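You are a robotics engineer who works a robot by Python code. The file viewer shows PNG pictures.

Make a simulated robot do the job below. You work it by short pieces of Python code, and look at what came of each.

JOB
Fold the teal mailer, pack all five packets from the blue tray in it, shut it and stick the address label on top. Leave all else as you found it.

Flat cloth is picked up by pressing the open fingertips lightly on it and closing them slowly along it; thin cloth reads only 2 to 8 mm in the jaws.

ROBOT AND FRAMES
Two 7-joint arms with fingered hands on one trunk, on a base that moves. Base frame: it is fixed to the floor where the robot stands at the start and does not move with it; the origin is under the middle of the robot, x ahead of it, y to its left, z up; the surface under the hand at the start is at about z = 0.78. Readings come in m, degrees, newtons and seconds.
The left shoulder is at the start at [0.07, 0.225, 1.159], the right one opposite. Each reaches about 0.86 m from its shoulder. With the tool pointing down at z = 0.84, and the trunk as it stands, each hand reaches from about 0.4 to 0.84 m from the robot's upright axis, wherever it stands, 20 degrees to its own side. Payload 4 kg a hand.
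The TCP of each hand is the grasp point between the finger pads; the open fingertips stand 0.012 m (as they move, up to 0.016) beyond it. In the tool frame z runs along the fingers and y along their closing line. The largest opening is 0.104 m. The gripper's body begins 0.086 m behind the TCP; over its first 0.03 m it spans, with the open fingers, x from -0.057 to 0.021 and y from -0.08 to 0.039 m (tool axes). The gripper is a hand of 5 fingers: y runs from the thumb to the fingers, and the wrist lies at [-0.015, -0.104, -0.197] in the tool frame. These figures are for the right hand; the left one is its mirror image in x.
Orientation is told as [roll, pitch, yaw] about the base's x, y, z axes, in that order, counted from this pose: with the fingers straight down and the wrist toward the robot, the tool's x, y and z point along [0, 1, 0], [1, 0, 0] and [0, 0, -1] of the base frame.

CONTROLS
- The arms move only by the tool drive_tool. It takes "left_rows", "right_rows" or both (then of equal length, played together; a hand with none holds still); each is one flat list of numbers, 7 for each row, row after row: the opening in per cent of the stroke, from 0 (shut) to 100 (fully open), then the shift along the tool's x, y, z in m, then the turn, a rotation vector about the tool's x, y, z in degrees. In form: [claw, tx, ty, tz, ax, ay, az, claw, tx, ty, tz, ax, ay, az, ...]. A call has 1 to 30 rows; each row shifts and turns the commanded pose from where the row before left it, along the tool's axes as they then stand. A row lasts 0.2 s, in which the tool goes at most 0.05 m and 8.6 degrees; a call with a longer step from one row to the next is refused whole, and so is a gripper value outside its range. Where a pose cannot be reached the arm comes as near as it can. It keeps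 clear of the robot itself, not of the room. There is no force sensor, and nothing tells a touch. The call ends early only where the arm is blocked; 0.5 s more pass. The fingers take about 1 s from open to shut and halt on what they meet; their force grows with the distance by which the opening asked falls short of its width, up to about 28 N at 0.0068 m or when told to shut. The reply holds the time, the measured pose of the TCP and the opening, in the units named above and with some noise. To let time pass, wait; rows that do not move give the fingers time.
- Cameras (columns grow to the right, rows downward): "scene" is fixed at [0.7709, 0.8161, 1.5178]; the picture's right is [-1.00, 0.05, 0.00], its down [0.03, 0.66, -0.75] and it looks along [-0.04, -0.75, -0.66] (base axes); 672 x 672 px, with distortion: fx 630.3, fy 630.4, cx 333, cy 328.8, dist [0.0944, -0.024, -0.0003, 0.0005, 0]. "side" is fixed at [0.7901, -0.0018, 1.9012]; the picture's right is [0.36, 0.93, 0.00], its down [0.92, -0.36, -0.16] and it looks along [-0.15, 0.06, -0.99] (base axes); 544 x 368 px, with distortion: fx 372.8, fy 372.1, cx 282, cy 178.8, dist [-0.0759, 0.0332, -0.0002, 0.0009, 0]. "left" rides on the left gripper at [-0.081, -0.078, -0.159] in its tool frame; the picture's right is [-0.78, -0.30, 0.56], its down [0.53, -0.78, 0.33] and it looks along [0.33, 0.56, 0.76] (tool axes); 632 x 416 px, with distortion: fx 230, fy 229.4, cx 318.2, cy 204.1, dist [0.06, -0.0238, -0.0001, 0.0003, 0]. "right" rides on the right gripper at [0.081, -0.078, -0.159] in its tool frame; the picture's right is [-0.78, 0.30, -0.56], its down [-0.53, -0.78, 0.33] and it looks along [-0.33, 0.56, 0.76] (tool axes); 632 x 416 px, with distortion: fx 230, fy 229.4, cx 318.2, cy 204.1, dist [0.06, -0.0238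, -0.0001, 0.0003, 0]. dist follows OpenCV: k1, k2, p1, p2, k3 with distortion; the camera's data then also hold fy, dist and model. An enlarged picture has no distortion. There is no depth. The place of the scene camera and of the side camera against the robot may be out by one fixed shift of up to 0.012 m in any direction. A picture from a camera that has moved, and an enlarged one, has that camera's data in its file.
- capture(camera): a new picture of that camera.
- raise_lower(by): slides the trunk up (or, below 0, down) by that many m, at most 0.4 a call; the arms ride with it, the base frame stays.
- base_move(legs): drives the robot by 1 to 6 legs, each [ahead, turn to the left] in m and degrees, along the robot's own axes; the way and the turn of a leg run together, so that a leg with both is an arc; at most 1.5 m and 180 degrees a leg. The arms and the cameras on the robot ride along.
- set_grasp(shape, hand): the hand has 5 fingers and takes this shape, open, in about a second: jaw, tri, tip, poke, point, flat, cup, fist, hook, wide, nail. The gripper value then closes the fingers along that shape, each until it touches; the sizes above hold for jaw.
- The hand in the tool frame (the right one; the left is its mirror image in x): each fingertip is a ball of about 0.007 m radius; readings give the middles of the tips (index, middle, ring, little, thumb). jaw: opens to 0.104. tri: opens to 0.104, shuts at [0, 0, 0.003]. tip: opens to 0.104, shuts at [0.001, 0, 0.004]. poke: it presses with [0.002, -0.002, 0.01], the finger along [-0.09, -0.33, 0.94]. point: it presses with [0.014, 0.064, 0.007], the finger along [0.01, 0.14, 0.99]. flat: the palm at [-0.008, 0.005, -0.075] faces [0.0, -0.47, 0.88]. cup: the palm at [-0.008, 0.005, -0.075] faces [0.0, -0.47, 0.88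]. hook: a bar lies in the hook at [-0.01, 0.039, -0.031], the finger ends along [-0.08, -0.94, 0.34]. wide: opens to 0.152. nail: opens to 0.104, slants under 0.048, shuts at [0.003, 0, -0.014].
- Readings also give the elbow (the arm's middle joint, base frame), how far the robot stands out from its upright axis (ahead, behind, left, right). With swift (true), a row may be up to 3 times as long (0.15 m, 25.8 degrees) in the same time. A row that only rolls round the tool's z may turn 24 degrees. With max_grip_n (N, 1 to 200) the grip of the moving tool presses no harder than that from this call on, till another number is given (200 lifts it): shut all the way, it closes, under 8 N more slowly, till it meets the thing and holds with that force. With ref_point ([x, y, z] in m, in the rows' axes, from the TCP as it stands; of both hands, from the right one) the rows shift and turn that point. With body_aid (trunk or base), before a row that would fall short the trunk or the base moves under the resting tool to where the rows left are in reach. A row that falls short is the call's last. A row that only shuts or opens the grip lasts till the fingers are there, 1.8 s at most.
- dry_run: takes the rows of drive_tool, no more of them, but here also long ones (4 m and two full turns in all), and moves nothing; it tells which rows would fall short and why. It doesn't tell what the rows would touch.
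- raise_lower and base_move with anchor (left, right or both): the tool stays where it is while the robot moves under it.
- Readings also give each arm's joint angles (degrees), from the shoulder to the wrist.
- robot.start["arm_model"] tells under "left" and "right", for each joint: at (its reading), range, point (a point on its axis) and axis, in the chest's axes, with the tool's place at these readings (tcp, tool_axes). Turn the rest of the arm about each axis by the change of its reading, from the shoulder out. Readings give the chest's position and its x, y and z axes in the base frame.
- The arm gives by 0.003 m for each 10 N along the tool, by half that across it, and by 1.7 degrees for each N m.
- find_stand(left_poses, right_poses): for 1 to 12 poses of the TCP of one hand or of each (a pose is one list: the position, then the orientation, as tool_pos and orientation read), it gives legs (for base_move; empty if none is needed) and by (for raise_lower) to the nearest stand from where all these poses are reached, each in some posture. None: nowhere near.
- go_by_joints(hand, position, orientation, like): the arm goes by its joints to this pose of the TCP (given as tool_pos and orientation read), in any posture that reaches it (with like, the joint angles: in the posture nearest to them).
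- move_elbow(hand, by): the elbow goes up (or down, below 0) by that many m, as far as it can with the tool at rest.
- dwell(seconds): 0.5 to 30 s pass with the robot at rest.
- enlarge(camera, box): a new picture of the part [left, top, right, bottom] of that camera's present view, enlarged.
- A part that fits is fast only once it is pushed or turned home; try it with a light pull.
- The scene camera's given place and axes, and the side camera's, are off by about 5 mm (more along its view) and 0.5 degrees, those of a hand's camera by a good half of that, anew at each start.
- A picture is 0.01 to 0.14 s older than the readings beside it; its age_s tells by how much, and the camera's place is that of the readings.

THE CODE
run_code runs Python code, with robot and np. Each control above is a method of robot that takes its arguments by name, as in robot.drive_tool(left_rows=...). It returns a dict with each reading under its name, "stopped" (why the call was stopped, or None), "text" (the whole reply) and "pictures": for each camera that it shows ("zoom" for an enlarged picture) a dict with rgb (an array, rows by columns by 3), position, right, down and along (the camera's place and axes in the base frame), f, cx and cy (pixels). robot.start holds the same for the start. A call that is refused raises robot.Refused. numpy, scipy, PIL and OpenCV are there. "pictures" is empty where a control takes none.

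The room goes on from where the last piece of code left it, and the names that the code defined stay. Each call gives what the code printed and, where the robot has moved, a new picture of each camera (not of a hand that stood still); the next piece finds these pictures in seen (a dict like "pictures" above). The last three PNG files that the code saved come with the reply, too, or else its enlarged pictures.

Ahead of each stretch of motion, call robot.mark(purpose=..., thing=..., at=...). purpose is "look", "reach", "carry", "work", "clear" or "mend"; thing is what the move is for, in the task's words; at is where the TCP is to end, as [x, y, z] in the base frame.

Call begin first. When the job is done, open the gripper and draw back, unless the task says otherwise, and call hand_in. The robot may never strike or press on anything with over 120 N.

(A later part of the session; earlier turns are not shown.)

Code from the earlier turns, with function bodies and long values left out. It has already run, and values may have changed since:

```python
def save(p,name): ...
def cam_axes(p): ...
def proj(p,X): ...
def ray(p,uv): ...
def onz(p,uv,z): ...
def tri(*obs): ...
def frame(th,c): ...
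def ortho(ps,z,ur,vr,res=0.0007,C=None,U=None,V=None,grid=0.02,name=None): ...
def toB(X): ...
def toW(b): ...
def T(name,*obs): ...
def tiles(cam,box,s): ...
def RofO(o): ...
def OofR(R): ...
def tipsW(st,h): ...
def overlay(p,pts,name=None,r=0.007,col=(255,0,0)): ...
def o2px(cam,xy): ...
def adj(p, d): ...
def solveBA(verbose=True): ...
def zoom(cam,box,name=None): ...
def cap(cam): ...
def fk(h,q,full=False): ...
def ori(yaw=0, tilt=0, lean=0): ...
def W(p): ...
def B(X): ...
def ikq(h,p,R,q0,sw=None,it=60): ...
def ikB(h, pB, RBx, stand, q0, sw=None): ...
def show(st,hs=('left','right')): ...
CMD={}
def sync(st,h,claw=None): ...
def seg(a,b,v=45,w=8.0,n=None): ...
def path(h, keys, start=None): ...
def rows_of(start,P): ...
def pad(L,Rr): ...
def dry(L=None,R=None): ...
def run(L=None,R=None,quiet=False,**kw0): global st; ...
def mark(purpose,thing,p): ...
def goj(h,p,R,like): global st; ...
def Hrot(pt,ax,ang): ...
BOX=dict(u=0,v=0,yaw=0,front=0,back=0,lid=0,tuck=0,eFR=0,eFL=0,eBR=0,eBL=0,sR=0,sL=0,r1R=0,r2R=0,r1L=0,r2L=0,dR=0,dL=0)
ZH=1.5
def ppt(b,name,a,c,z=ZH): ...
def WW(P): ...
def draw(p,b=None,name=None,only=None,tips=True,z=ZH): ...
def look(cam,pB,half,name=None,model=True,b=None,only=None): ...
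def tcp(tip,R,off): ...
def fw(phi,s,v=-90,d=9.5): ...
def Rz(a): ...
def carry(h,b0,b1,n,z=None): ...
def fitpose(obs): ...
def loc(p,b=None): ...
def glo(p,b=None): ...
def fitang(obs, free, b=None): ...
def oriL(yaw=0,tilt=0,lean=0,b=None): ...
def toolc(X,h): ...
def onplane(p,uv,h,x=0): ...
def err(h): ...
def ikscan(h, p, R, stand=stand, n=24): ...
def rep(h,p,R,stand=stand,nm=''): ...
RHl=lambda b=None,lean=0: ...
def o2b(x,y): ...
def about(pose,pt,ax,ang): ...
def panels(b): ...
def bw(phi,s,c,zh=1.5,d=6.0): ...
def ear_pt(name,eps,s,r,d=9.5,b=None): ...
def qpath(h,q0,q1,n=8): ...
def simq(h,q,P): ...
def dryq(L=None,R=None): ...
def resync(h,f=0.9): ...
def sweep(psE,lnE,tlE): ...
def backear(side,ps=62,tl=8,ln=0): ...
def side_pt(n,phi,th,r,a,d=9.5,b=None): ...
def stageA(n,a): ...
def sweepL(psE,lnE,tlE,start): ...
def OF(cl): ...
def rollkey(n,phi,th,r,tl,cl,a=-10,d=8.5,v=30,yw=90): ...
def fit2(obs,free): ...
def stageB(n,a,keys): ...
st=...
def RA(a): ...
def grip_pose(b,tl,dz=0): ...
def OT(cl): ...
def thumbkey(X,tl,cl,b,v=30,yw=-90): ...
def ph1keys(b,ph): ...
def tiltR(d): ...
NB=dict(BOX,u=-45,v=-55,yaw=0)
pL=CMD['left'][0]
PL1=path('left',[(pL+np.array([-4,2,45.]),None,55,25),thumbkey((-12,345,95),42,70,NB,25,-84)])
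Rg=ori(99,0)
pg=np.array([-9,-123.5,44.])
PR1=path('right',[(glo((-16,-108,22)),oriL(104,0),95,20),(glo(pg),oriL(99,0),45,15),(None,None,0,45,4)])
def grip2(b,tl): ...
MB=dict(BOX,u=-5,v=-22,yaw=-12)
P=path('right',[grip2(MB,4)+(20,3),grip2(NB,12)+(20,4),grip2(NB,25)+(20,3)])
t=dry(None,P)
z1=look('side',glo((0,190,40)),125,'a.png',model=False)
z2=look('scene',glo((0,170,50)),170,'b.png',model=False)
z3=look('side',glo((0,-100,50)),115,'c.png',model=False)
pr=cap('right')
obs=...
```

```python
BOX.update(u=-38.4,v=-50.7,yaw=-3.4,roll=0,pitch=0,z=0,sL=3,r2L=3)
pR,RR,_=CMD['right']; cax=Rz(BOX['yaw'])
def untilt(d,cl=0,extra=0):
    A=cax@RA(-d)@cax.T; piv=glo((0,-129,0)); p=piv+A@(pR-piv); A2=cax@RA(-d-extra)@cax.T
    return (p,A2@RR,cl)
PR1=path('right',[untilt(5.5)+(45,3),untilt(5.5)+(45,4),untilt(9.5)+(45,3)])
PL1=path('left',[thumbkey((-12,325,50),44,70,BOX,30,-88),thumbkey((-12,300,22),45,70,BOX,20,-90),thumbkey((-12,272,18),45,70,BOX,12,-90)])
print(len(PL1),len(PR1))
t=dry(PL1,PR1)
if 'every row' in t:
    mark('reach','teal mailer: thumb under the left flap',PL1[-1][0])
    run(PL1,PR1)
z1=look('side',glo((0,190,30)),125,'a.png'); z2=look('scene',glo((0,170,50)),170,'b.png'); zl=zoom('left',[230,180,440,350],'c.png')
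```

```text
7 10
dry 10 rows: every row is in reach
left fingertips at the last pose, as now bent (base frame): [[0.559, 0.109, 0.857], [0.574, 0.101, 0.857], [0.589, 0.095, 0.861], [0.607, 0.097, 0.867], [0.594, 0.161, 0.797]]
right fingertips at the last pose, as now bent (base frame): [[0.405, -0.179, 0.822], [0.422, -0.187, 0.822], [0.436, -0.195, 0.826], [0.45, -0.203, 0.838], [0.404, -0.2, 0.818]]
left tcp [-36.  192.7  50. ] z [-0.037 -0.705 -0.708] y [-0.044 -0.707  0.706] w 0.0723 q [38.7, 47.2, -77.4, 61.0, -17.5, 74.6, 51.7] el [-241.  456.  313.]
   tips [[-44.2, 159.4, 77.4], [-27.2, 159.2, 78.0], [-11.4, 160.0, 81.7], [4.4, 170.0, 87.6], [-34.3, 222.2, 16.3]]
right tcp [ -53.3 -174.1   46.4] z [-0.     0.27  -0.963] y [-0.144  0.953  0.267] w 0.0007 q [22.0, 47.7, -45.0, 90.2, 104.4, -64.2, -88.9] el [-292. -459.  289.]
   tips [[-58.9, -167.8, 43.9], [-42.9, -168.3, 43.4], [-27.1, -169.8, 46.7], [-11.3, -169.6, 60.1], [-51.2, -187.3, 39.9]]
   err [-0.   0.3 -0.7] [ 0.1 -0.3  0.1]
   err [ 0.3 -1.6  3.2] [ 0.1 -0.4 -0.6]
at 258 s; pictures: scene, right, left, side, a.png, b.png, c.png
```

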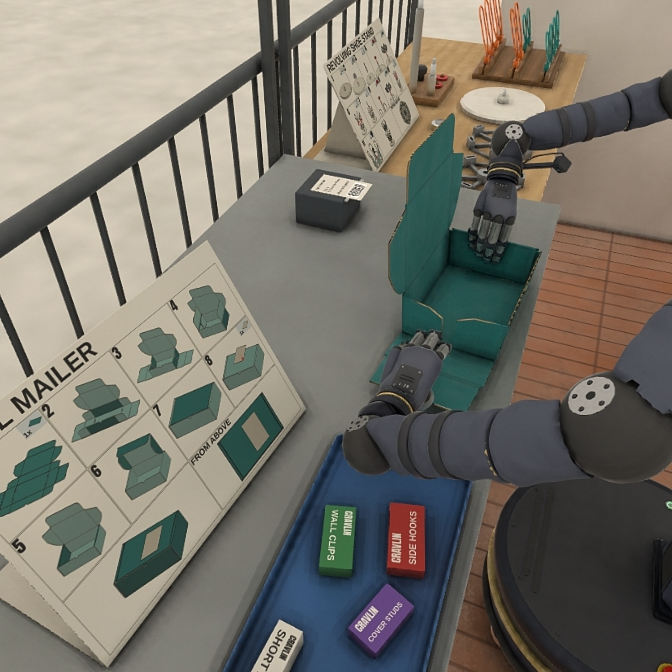

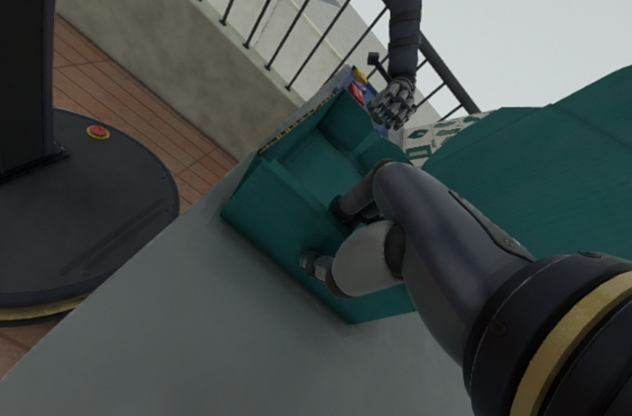

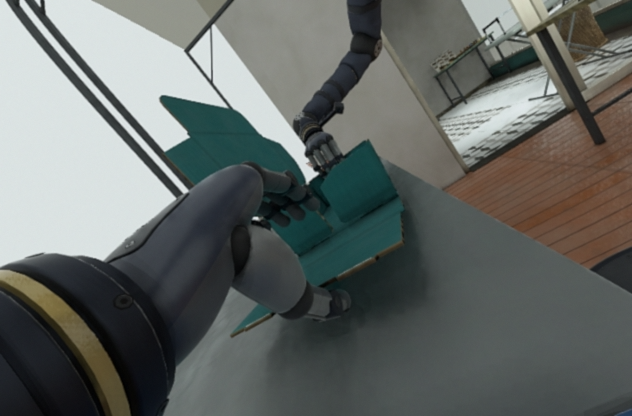

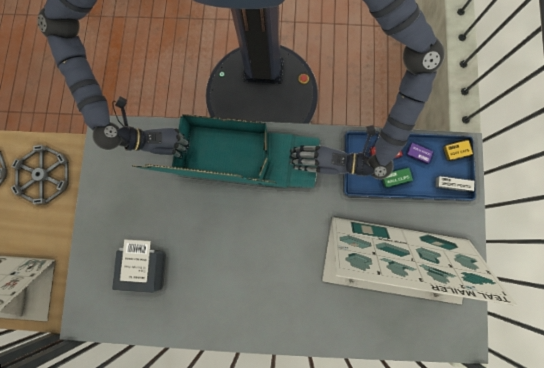

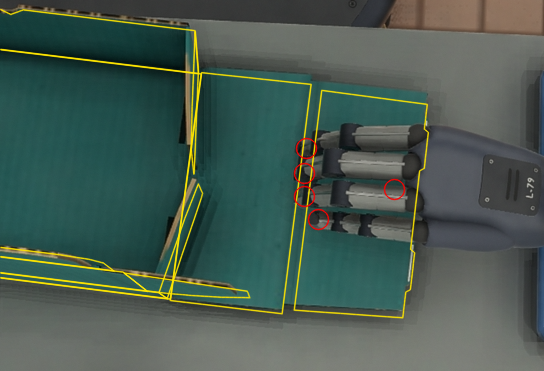

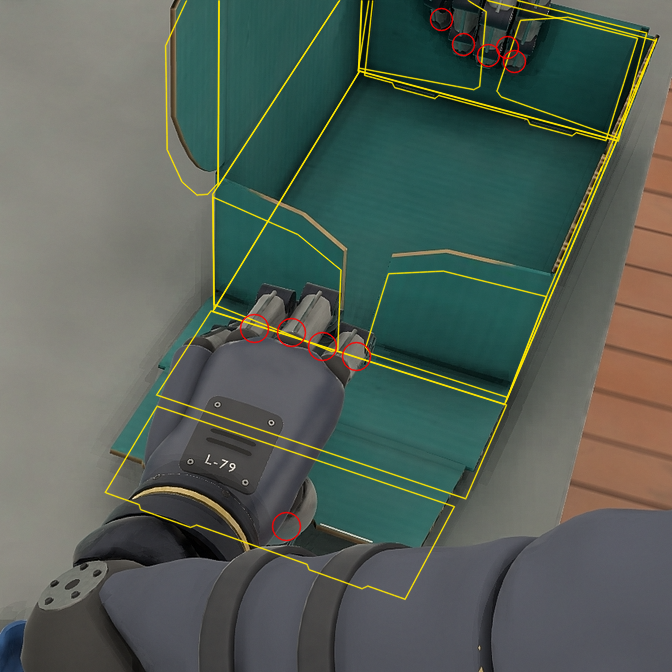

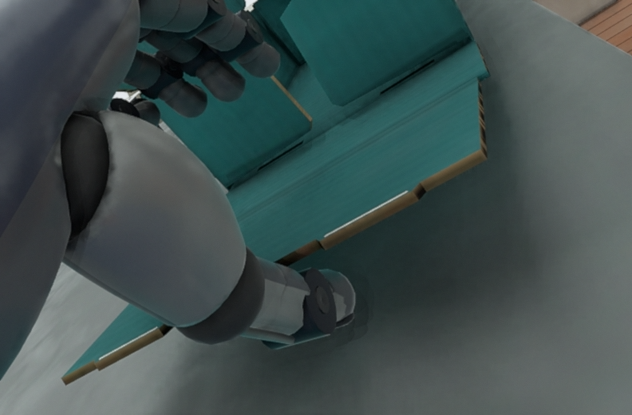

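```python
mark('reach','teal mailer: right hand from the wall to the floor, to hold it',glo((2,-42,4)))
run(None,path('right',[(None,None,48,45,1)]),quiet=True,max_grip_n=200); print(st['right_width'])
RH2=oriL(90,0.7)
PR1=path('right',[(glo((-6,-124,75)),oriL(96,5),48,30),(glo((-3,-122,122)),oriL(92,1),50,30),(glo((0,-95,128)),RH2,62,30),(glo((2,-50,124)),RH2,92),(glo((2,-42,90)),RH2,100),(glo((2,-42,30)),RH2,100,35),(glo((2,-42,4)),RH2,100,9)])
run(None,PR1)
z1=look('side',glo((0,190,30)),125,'a.png'); z2=look('scene',glo((0,170,50)),170,'b.png'); zl=zoom('left',[230,180,440,350]); draw(zl,None,'c.png'); z3=look('side',glo((0,-100,50)),115,None,model=False)
```

```text
0.0495
right tcp [-36.7 -92.5  12. ] z [ 0.012  0.031 -0.999] y [0.063 0.998 0.031] w 0.0964 q [27.6, 37.0, -56.0, 93.7, 73.4, -54.8, -53.0] el [-254. -411.  262.]
   tips [[-38.9, -34.2, 10.4], [-23.0, -35.3, 10.9], [-5.2, -35.6, 13.4], [9.5, -39.3, 33.1], [-40.6, -152.2, 9.0]]
   err [2.2 0.2 8. ] [ 1.1 -0.7 -0.2]
at 264 s; pictures: scene, right, left, side, a.png, b.png, c.png
```

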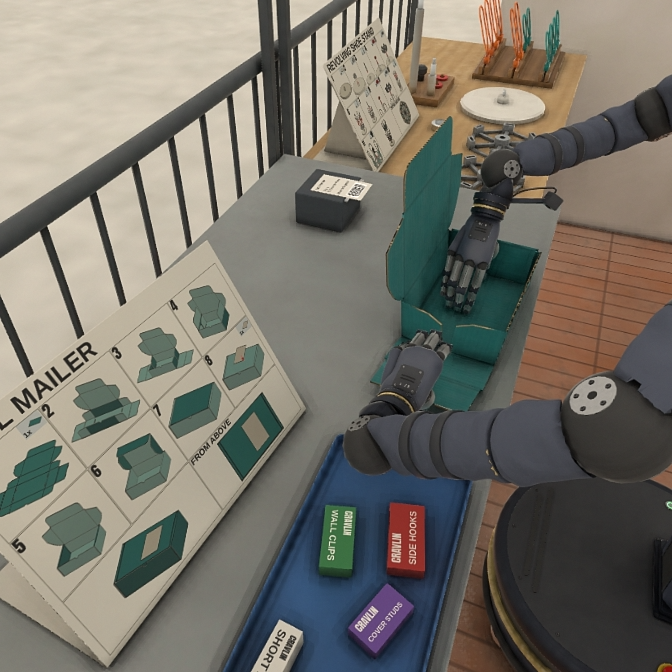

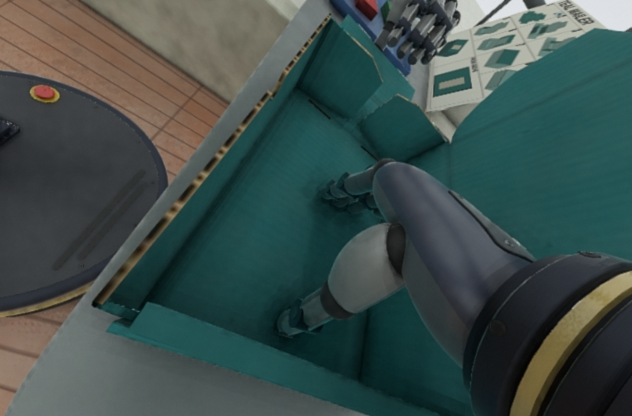

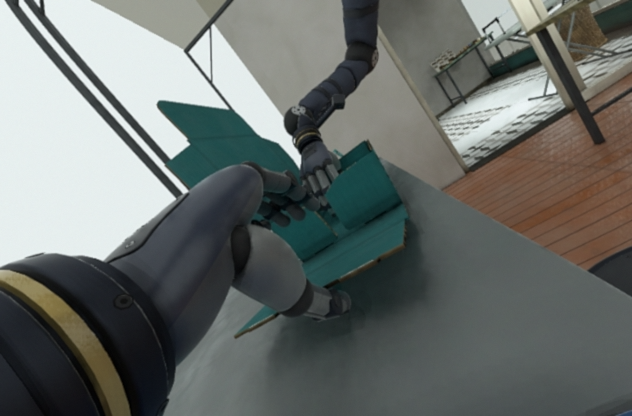

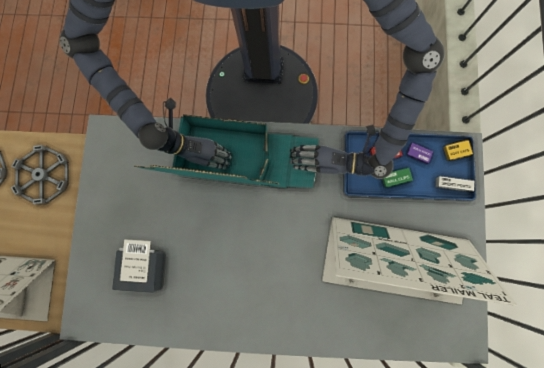

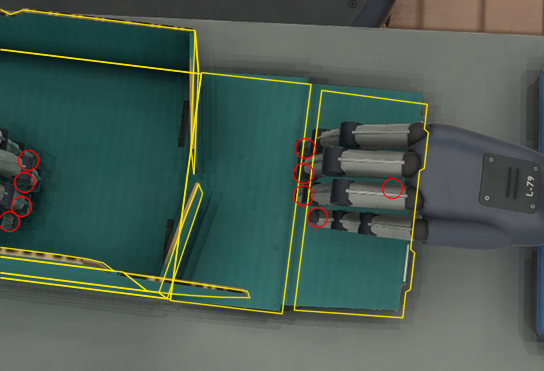

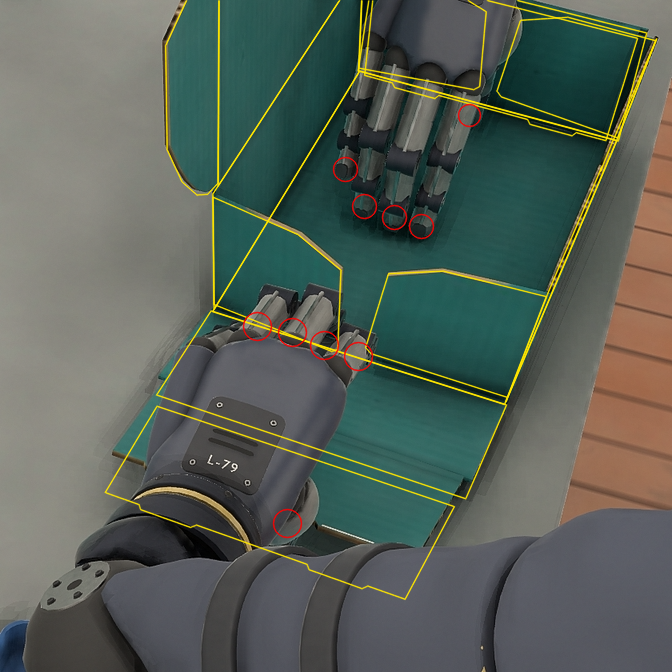

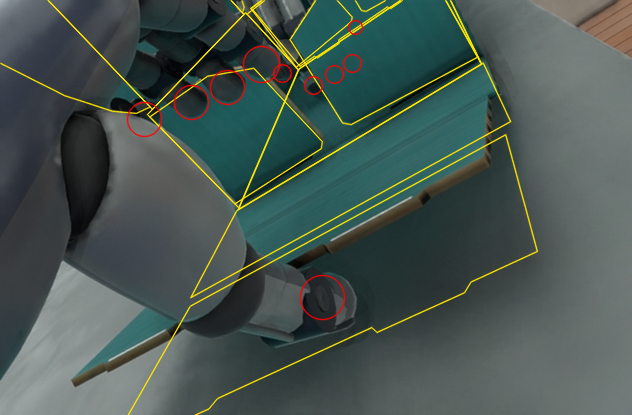

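```python
fit2([(zl,(488,157),'iL',-76,289,3),(zl,(72,381),'iL',76,289,3),(z2,(111,455),'iL',76,289,3),(z2,(463,497),'sL',-82.5,206,3),(z1,(309,77),'sL',-82.5,206,3),(z1,(398,309),'iL',76,289,3)],['sL','r2L'])
print(loc(ppt(BOX,'iL',-12,289)), loc(B(tipsW(st,'left'))[4]))
ph1=[(22,4,53,16,45,64),(33,6,50,9.5,44,56),(46,10,48,8.5,43,50),(58,14,46,8,42,50),(69,21,44,8,40,50),(78,30,42,8,39,50),(85,41,40,8,38,50),(89,51,38.5,8,37,50),(90,58,37.5,8,36,50)]
PL2=path('left',[thumbkey(loc(side_pt('L',phi,th,r,-12,d)),tl,cl,BOX,22) for phi,th,r,d,tl,cl in ph1])
t=dry(PL2,None)
if 'every row' in t:
    mark('work','teal mailer: raise and roll the left side wall',PL2[-1][0])
    run(PL2,None)
z1=look('side',glo((0,100,70)),125,'a.png',model=False); z2=look('scene',glo((0,100,70)),150,'b.png',model=False); zl=zoom('left',[180,120,440,350],'c.png'); pr=cap('right')
```

```text
{'sL': np.float64(4.0), 'r2L': np.float64(18.0)} res mm [-2.   2.3 -0.2  0.9  0.3 -1.9  1.6 -1.4  1.   4.1 -0.9  1.9]
[-12.     283.2869  35.7709] [-12.057  271.4206  17.2925]
dry 16 rows: every row is in reach
left fingertips at the last pose, as now bent (base frame): [[0.475, -0.046, 0.937], [0.49, -0.054, 0.937], [0.505, -0.061, 0.941], [0.522, -0.06, 0.949], [0.515, 0.014, 0.887]]
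left tcp [-45.5  19.9 137.9] z [-0.038 -0.585 -0.81 ] y [-0.049 -0.809  0.586] w 0.0531 q [52.2, 45.2, -86.3, 95.9, -32.3, 36.6, 80.0] el [-194.  446.  349.]
   tips [[-53.8, -8.7, 153.7], [-37.1, -9.9, 154.0], [-20.6, -10.2, 158.4], [-3.9, -5.6, 169.1], [-43.7, 47.1, 114.9]]
   err [ 0.7 -0.4  2.5] [ 0.1  0.1 -0.2]
at 270 s; pictures: scene, left, side, a.png, b.png, c.png
```

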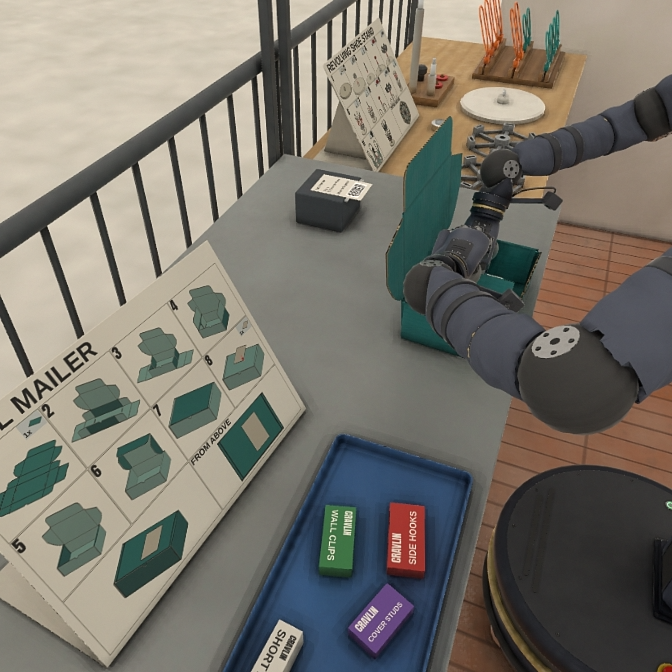

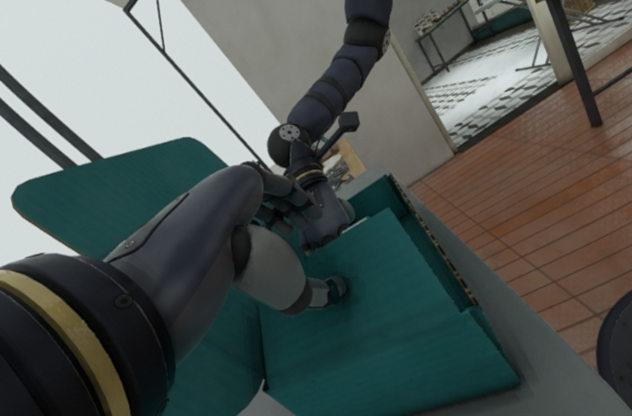

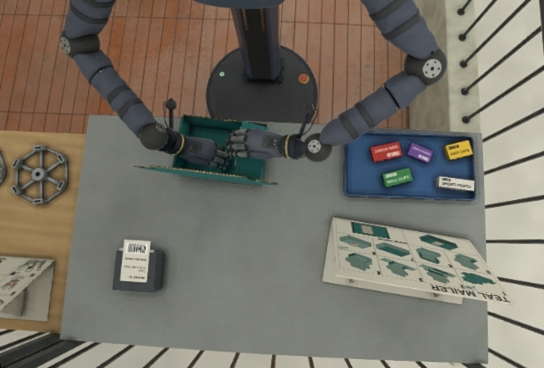

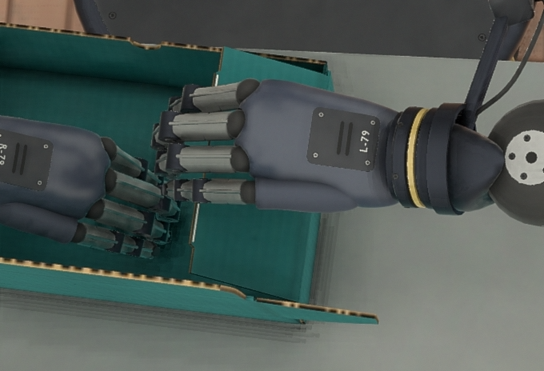

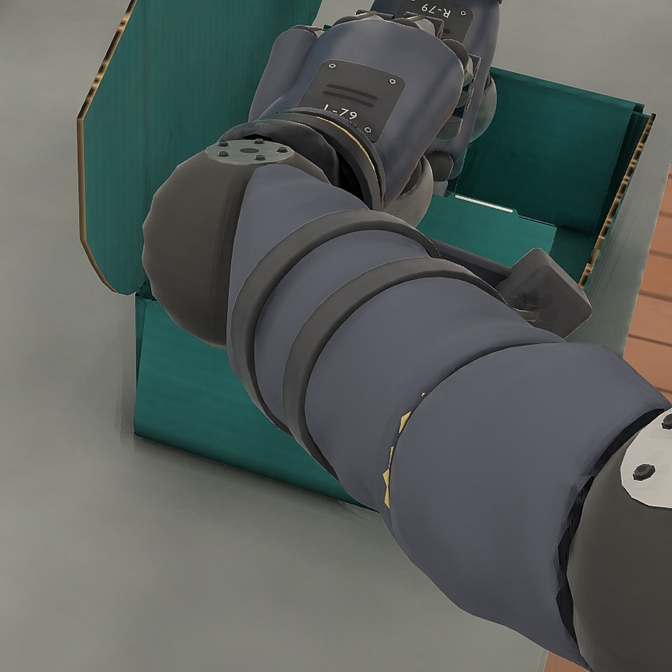

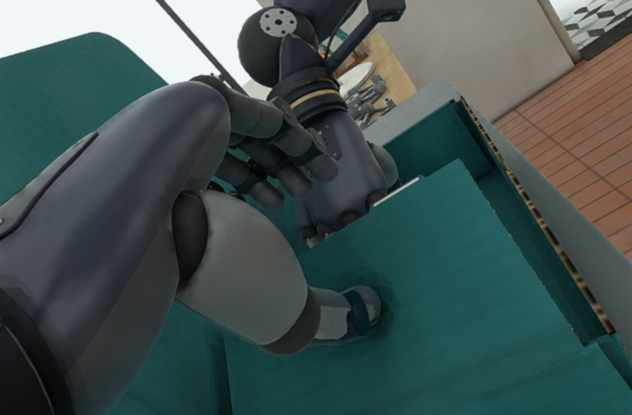

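```python
pl=cap('left'); zc=zl
BOX.update(sL=90,r1L=29,r2L=29,eFL=90,eBL=90)
obs=[(z1,(221,47),'iL',-76,289,0),(z1,(189,273),'iL',76,289,0),(z2,(555,225),'iL',-76,289,0),(zc,(460,158),'iL',-76,289,0),(pl,(520,383),'base',-82.5,128,0),(z2,(135,434),'base',82.5,128,0),(z1,(327,61),'front',-159.5,125.5),(z2,(654,115),'front',-159.5,-125.5),(z2,(642,104),'sR',-82.5,-206,0),(z1,(327,74),'sL',-82.5,206,0),(z2,(143,300),'sL',82.5,206,0)]
fit2(obs,['u','v','yaw','sL','r1L','r2L','front'])
def on_inner(n,X):
    M=panels(BOX)['i'+n][0]; q=np.linalg.inv(M)@np.r_[X,1]; return np.round([q[0],abs(q[1])-214,ZH-q[2]],1)
print('a,r,d',[on_inner('L',x) for x in B(tipsW(st,'left'))])
print(np.round([loc(x) for x in B(tipsW(st,'left'))],1)); print(np.round([loc(x) for x in B(tipsW(st,'right'))],1))
draw(z1,None,'a.png'); draw(pl,None,'b.png'); draw(pr,None,'c.png')
```

```text
{'u': np.float64(-38.2), 'v': np.float64(-52.6), 'yaw': np.float64(-3.2), 'sL': np.float64(90.6), 'r1L': np.float64(25.3), 'r2L': np.float64(31.5), 'front': np.float64(83.8)} res mm [ 0.2 -0.3 -0.5  0.6  0.9  0.9 -2.4  1.  -1.5  1.9 -0.3  0.2 -1.  -0.   0.4 -0.8 -0.1  0.2  0.7 -1.8  2.3  0.7]
a,r,d [array([-18. , 103.4,  12.7]), array([ -1.3, 103.7,  12.8]), array([ 15.2, 105.7,  16.9]), array([ 31.6, 106.8,  28.9]), array([-11. ,  35.1,  10.4])]
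[[-18.   43.  153.7]
 [ -1.3  42.8 154. ]
 [ 15.2  43.3 158.4]
 [ 31.6  48.8 169.1]
 [-11.   99.2 114.9]]
[[ -1.3  18.6  10.6]
 [ 16.   19.4  10. ]
 [ 32.5  19.   13.6]
 [ 47.4  16.1  33.2]
 [  4.2 -97.7   9.1]]
at 272 s; pictures: a.png, b.png, c.png
```

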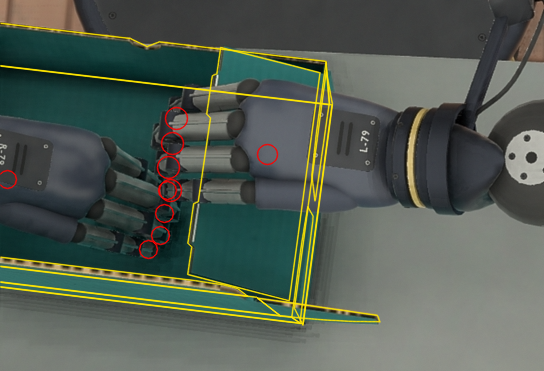

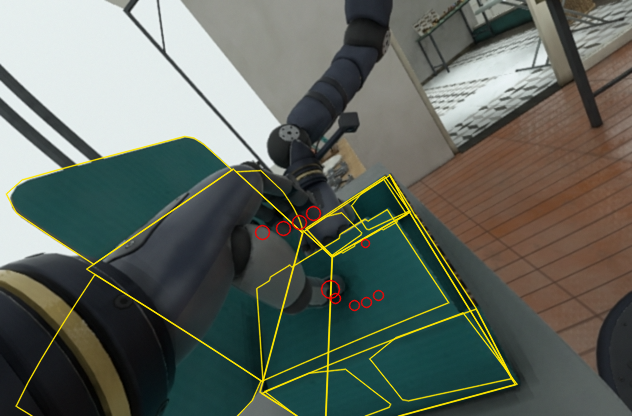

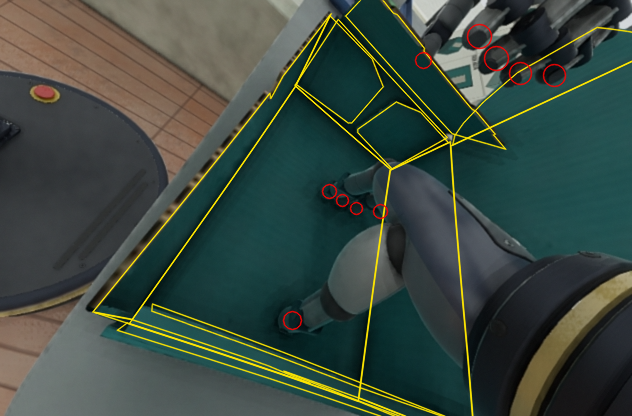

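```python
T0=loc(CMD['left'][0]+CMD['left'][1]@np.array(OT(50)))
def fk_(th,r,tl,cl=None,ct=137.3,v=16):
    F=loc(side_pt('L',90,th,r,-12,8.0))
    if cl is None: cl=float(np.clip(((ct-abs(F[1]))/np.cos(np.radians(tl))-15.5)/1.025,0,100))
    R=oriL(-90,tl); return (tcp(glo(F),R,OF(cl)),R,cl,v)
kH=[thumbkey(T0,40,30,BOX,16),thumbkey(T0+[0,0,-0.5],38,12,BOX,16),fk_(61,62,28,12),fk_(65,61,17,25),fk_(71,59,9,50),fk_(82,57.5,9,62),fk_(97,56.5,10,None,139.5),fk_(115,55.5,9,None,138),fk_(135,54.5,7),fk_(155,53,4),fk_(170,52,2)]
kH.append((glo((-12,124.3,33)),oriL(-90,2),0,16,2)); kH.append((None,None,0,45,1))
for k in kH[:-1]: print(np.round(loc(k[0]),1),round(k[2]),'thumb',np.round(loc(k[0]+k[1]@np.array(OT(k[2]))),1))
PL3=path('left',kH); t=dry(PL3,None)
if 'every row' in t:
    mark('work','teal mailer: roll the left inner wall down and latch its tabs',PL3[-1][0])
    run(PL3,None)
    print(np.round([loc(x) for x in B(tipsW(st,'left'))],1))
z1=look('side',glo((0,100,40)),110,'a.png',model=False); pr=cap('right'); c=proj(pr,W(glo((0,118,15))))[0]; print(c); zr=zoom('right',[c[0]-85,c[1]-65,c[0]+85,c[1]+50],'b.png'); zl=zoom('left',[230,120,480,330],'c.png')
```

```text
[-11.9  81.8 130.5] 30 thumb [-11.9  98.  113.7]
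[-11.9  88.4 123.8] 12 thumb [-11.9  98.  113.2]
[-12.   86.8 120.6] 12 thumb [-12.   98.1 111.8]
[-12.   91.8 117.2] 25 thumb [-12.  110.9 108.7]
[-12.  103.1 111.5] 50 thumb [-12.  135.8 103.8]
[-12.  105.9  99.3] 62 thumb [-12.  144.7  90.6]
[-12.  102.5  83.2] 59 thumb [-12.  139.7  74.1]
[-12. 103.  66.] 55 thumb [-12.  138.2  57.8]
[-12.  106.9  49.9] 45 thumb [-12.  137.4  43.6]
[-12.  113.7  38.9] 31 thumb [-12.  137.4  34.8]
[-12.  119.9  33.8] 19 thumb [-12.  137.3  30.7]
[-12.  124.3  33. ] 0 thumb [-12.  132.2  30.2]
dry 19 rows: every row is in reach
left fingertips at the last pose, as now bent (base frame): [[0.502, 0.003, 0.809], [0.517, -0.005, 0.809], [0.531, -0.014, 0.813], [0.544, -0.023, 0.825], [0.539, 0.059, 0.808]]
left tcp [-43.4  69.1  36.8] z [ 0.001 -0.037 -0.999] y [-0.058 -0.998  0.037] w 0.0267 q [78.6, 33.7, -125.5, 95.0, -59.3, 19.3, 116.1] el [-118.  394.  432.]
   tips [[-51.3, 51.4, 33.8], [-34.0, 48.6, 34.7], [-16.8, 49.0, 38.1], [-0.9, 47.8, 49.7], [-42.6, 81.7, 35.0]]
   err [-0.1 -3.   3.8] [-0.1 -0.2 -0.1]
[[-18.8 103.2  33.8]
 [ -1.5 101.3  34.7]
 [ 15.7 102.6  38.1]
 [ 31.7 102.3  49.7]
 [-11.9 133.8  35. ]]
[352.3911 128.8609]
at 279 s; pictures: scene, left, side, a.png, b.png, c.png
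```

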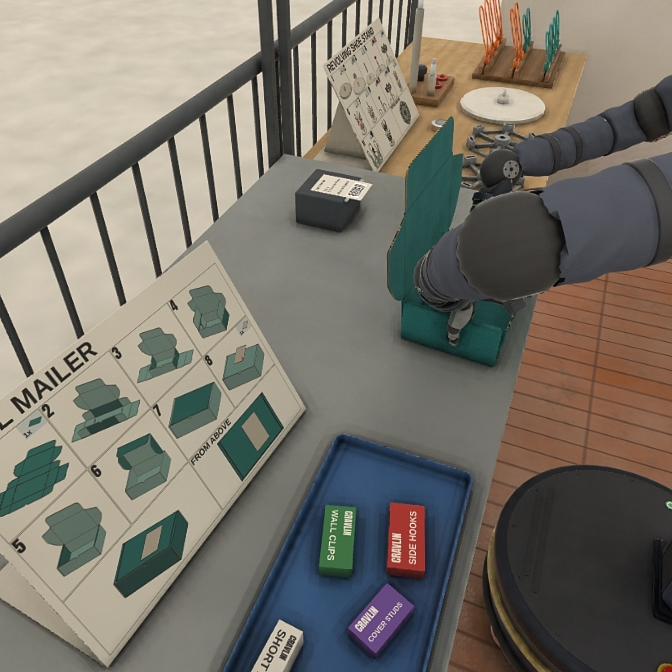

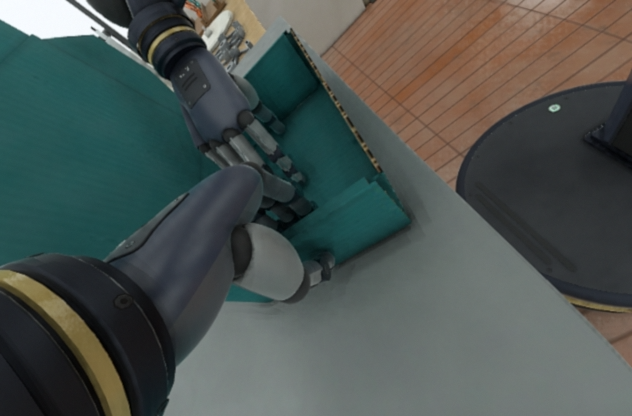

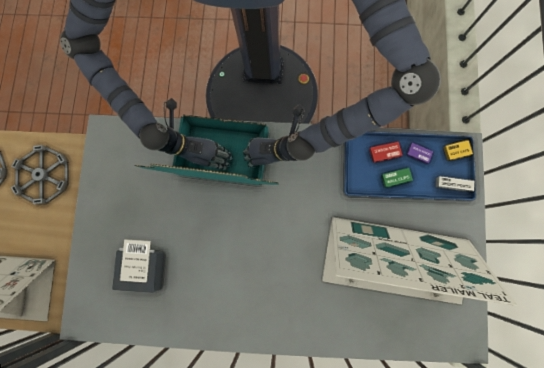

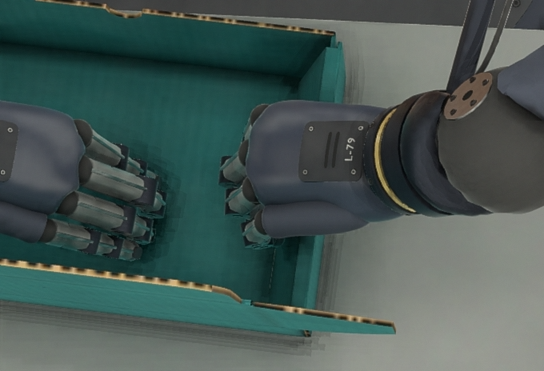

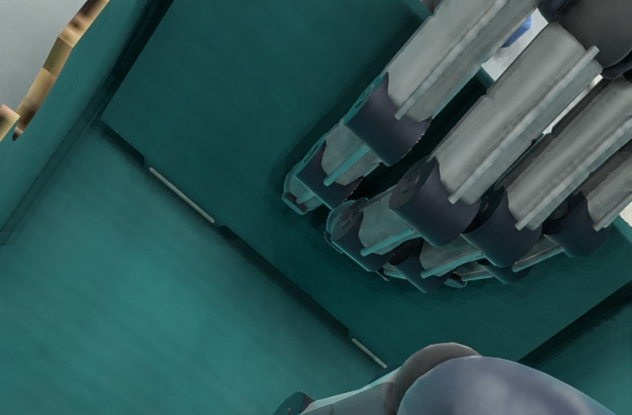

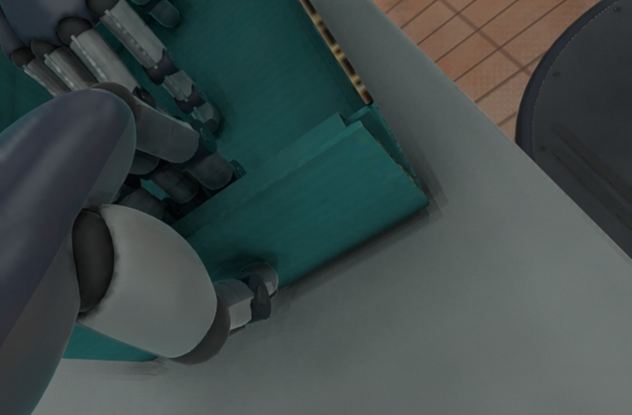

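```python
P=path('left',[(glo((-12,124.3,39.5)),oriL(-90,4),0,8,2),(None,None,0,45,2)])
mark('work','teal mailer: draw the left inner wall out to the ears',P[-1][0])
run(P,None); print(np.round([loc(x) for x in B(tipsW(st,'left'))],1))
zr=zoom('right',[c[0]-85,c[1]-65,c[0]+85,c[1]+50],'b.png'); z1=look('side',glo((30,115,20)),60,'a.png',model=False)
```

```text
left tcp [-42.7  72.1  36.1] z [-0.    -0.066 -0.998] y [-0.059 -0.996  0.066] w 0.0194 q [76.6, 35.8, -122.6, 95.1, -58.0, 20.6, 112.6] el [-125.  406.  425.]
   tips [[-49.4, 57.0, 33.9], [-32.6, 55.3, 33.7], [-16.4, 54.9, 38.1], [-2.2, 53.3, 49.3], [-41.9, 83.3, 33.9]]
   err [ 0.6 -0.  -3.4] [ 0.2 -0.2 -0.2]
[[-17.2 108.8  33.9]
 [ -0.4 108.1  33.7]
 [ 15.8 108.6  38.1]
 [ 30.1 107.8  49.3]
 [-11.2 135.5  33.9]]
at 281 s; pictures: scene, left, side, b.png, a.png
```

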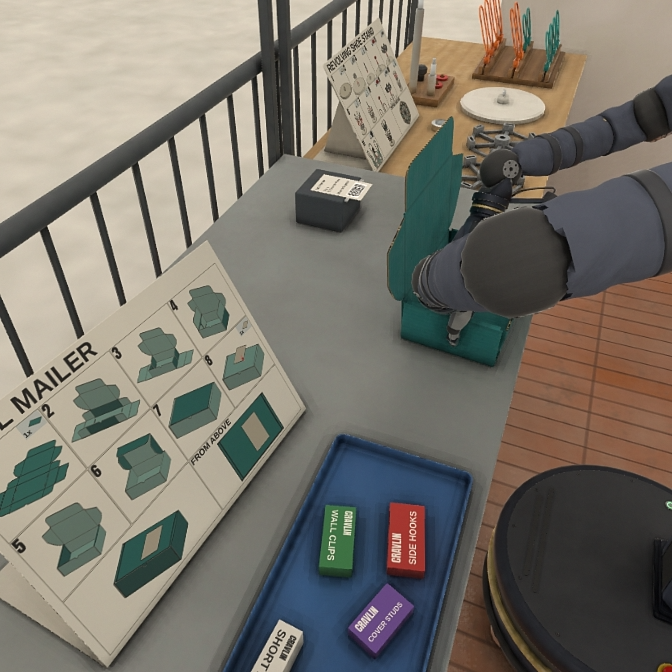

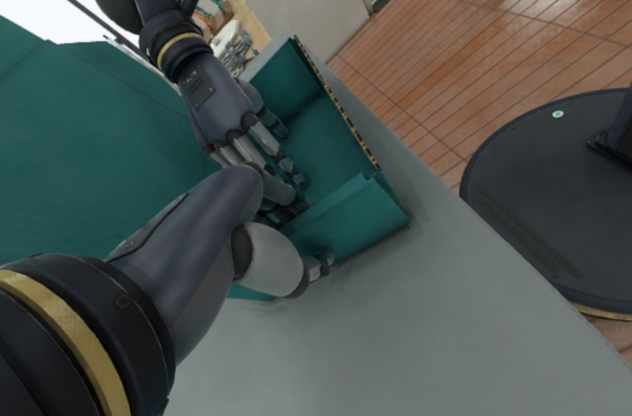

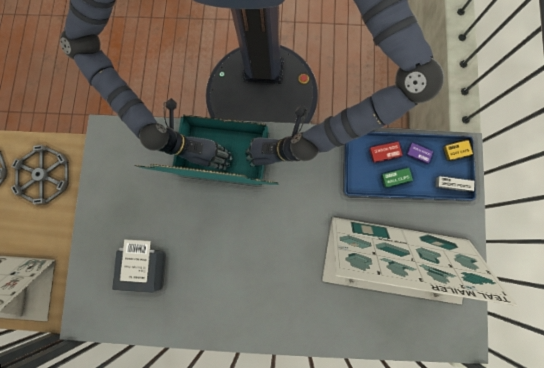

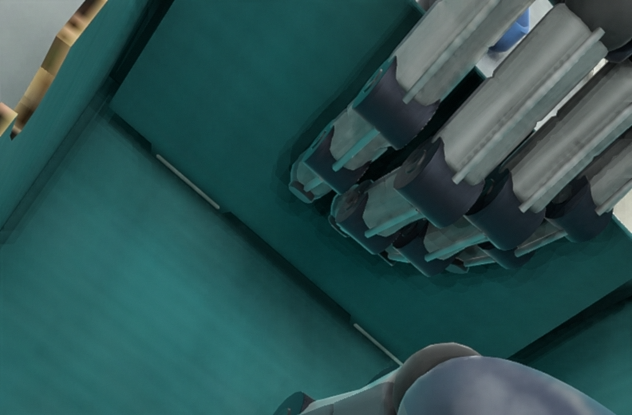

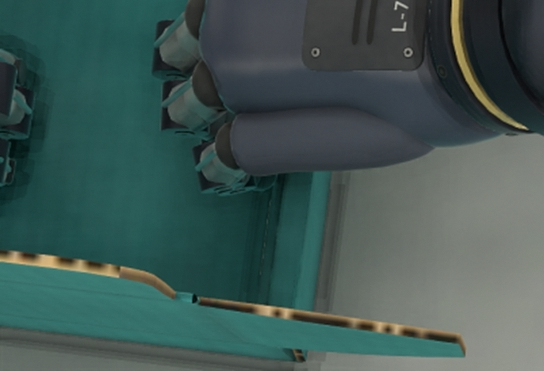

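```python
st=robot.dwell(seconds=1.0); print(st['left_width'],err('left')); print(np.round([loc(x) for x in B(tipsW(st,'left'))],1))
zr=zoom('right',[c[0]-85,c[1]-65,c[0]+85,c[1]+50],'b.png'); z1=look('side',glo((30,115,20)),60,'a.png',model=False)
```

```text
0.0125 [-0.4386  1.7783 -1.7   ]
[[-17.5 114.8  35. ]
 [ -2.1 114.6  36.4]
 [ 14.  114.3  39.3]
 [ 31.2 115.3  50.9]
 [-12.9 135.   35.4]]
at 284 s; pictures: scene, left, side, b.png, a.png
```

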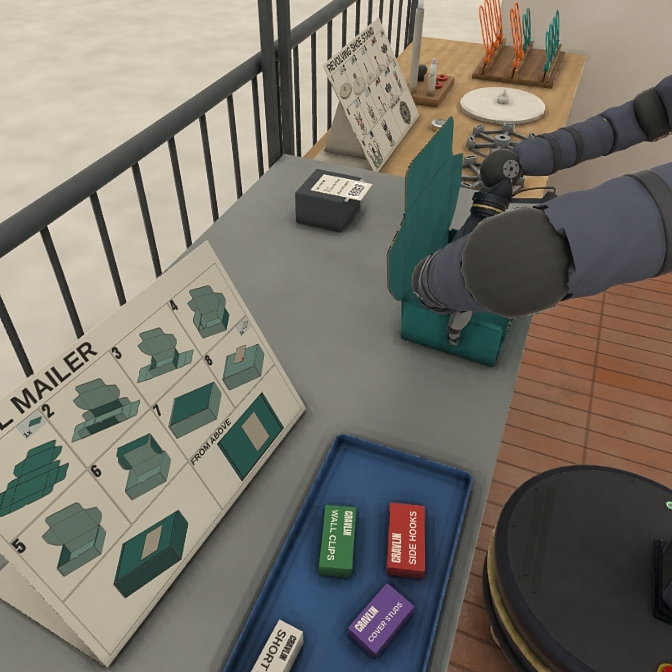

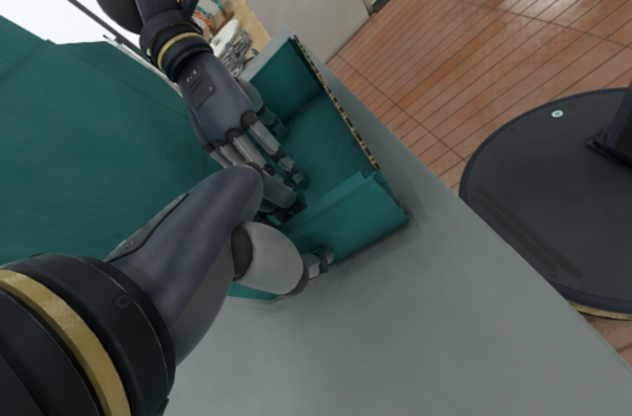

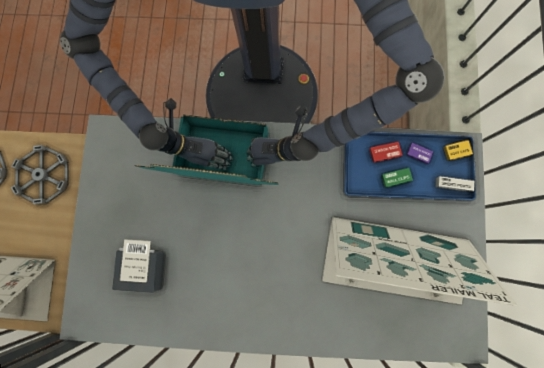

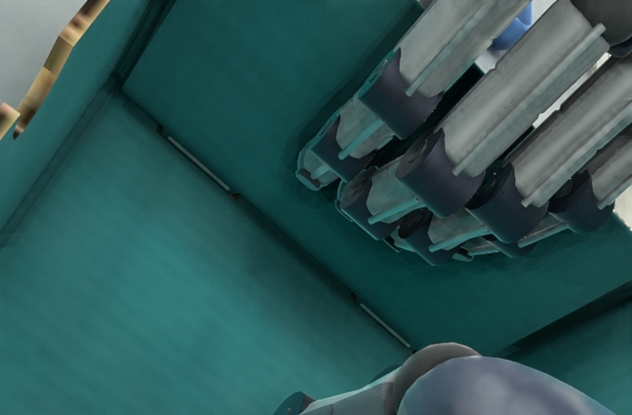

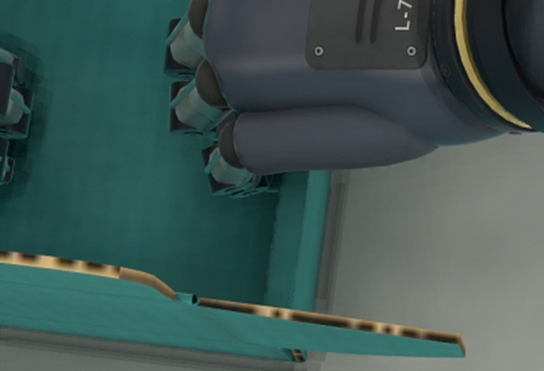

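```python
P=path('left',[(glo((-12,124.6,28.5)),oriL(-90,-1),0,5),(None,None,0,45,2)])
mark('work','teal mailer: press the left wall home',P[-1][0])
run(P,None); zr=zoom('right',[c[0]-85,c[1]-65,c[0]+85,c[1]+50],'a.png')
P=path('left',[(glo((-12,124.6,35)),oriL(-90,0),0,45,1),(None,None,35,45,1)])
run(P,None); print(np.round([loc(x) for x in B(tipsW(st,'left'))],1))
zr=zoom('right',[c[0]-85,c[1]-65,c[0]+85,c[1]+50],'b.png'); z2=look('scene',glo((0,100,40)),130,'c.png',model=False)
```

```text
left tcp [-42.6  74.3  34.2] z [ 0.006  0.012 -1.   ] y [-0.056 -0.998 -0.012] w 0.0137 q [82.1, 30.9, -130.2, 95.5, -61.2, 17.3, 121.2] el [-107.  382.  445.]
   tips [[-49.1, 64.7, 32.3], [-32.7, 62.4, 31.9], [-15.4, 61.7, 35.1], [0.5, 60.3, 46.5], [-42.4, 83.2, 33.0]]
   err [0.7 1.8 5.7] [-0.3 -0.3 -0.1]
left tcp [-43.4  71.3  33.9] z [ 0.005  0.001 -1.   ] y [-0.054 -0.999 -0.002] w 0.0364 q [81.3, 31.5, -129.2, 95.4, -60.7, 17.5, 120.1] el [-110.  385.  443.]
   tips [[-51.0, 46.5, 29.5], [-32.8, 45.9, 30.0], [-18.7, 44.2, 33.6], [-2.7, 42.4, 46.1], [-42.0, 98.2, 31.6]]
   err [-0.1 -1.1 -1.1] [ 0.1 -0.3  0.1]
[[-18.3  98.3  29.5]
 [ -0.1  98.7  30. ]
 [ 14.1  97.7  33.6]
 [ 30.2  96.8  46.1]
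 [-12.2 150.4  31.6]]
at 288 s; pictures: scene, left, side, a.png, b.png, c.png
```

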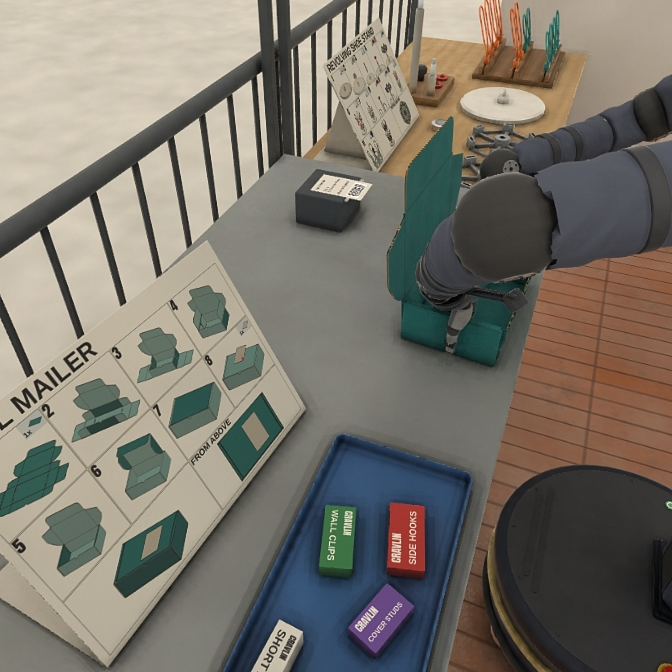

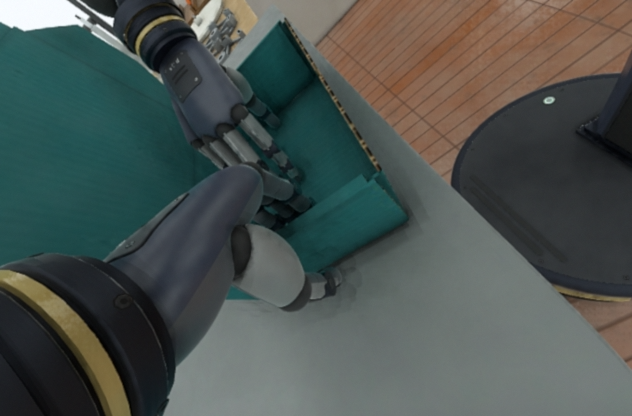

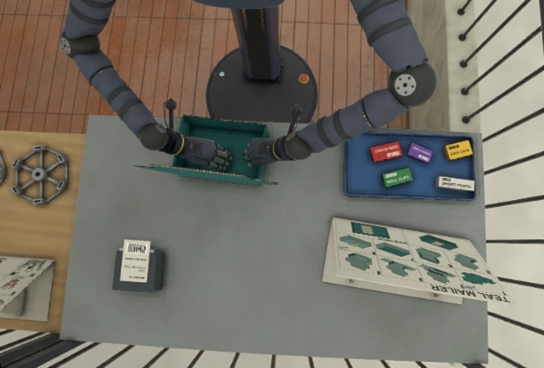

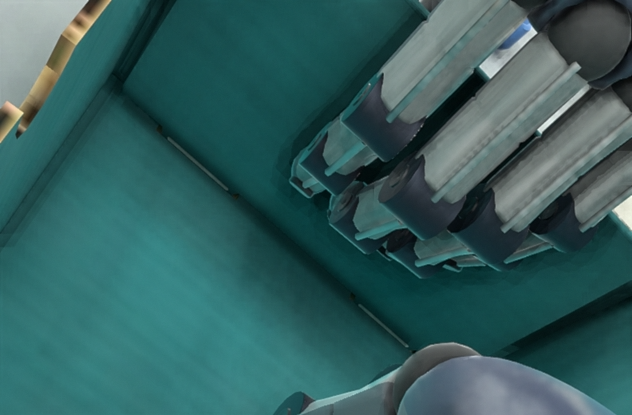

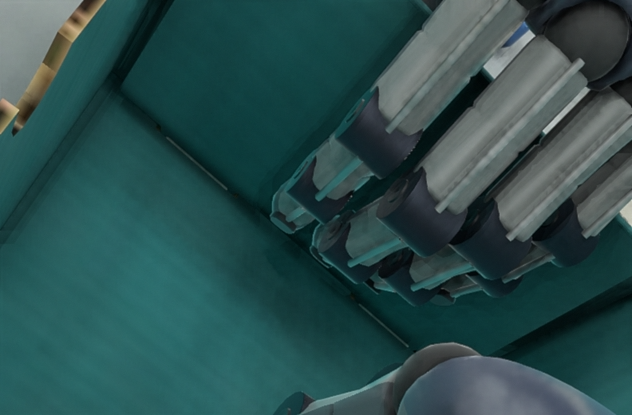

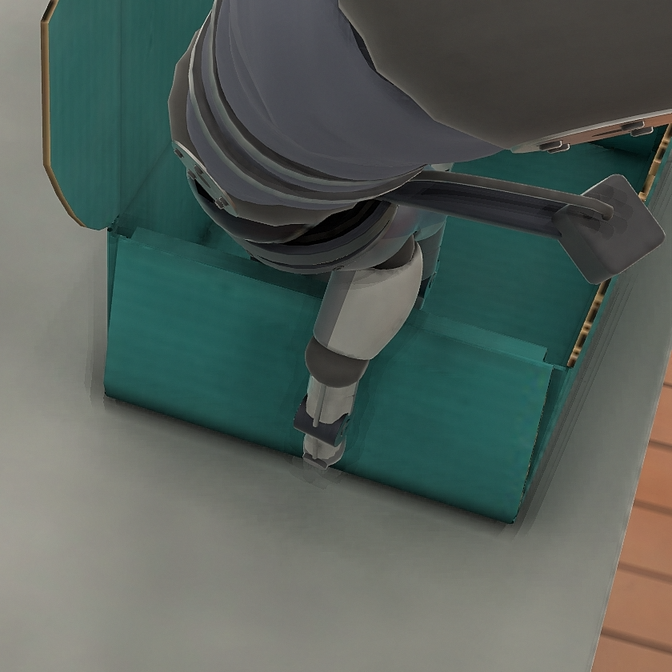

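```python
zoom('scene',[90,420,200,530],'a.png'); zoom('scene',[150,330,280,460],'b.png'); zoom('scene',[20,480,200,620],'c.png')
```

```text
at 291 s; pictures: a.png, b.png, c.png
```

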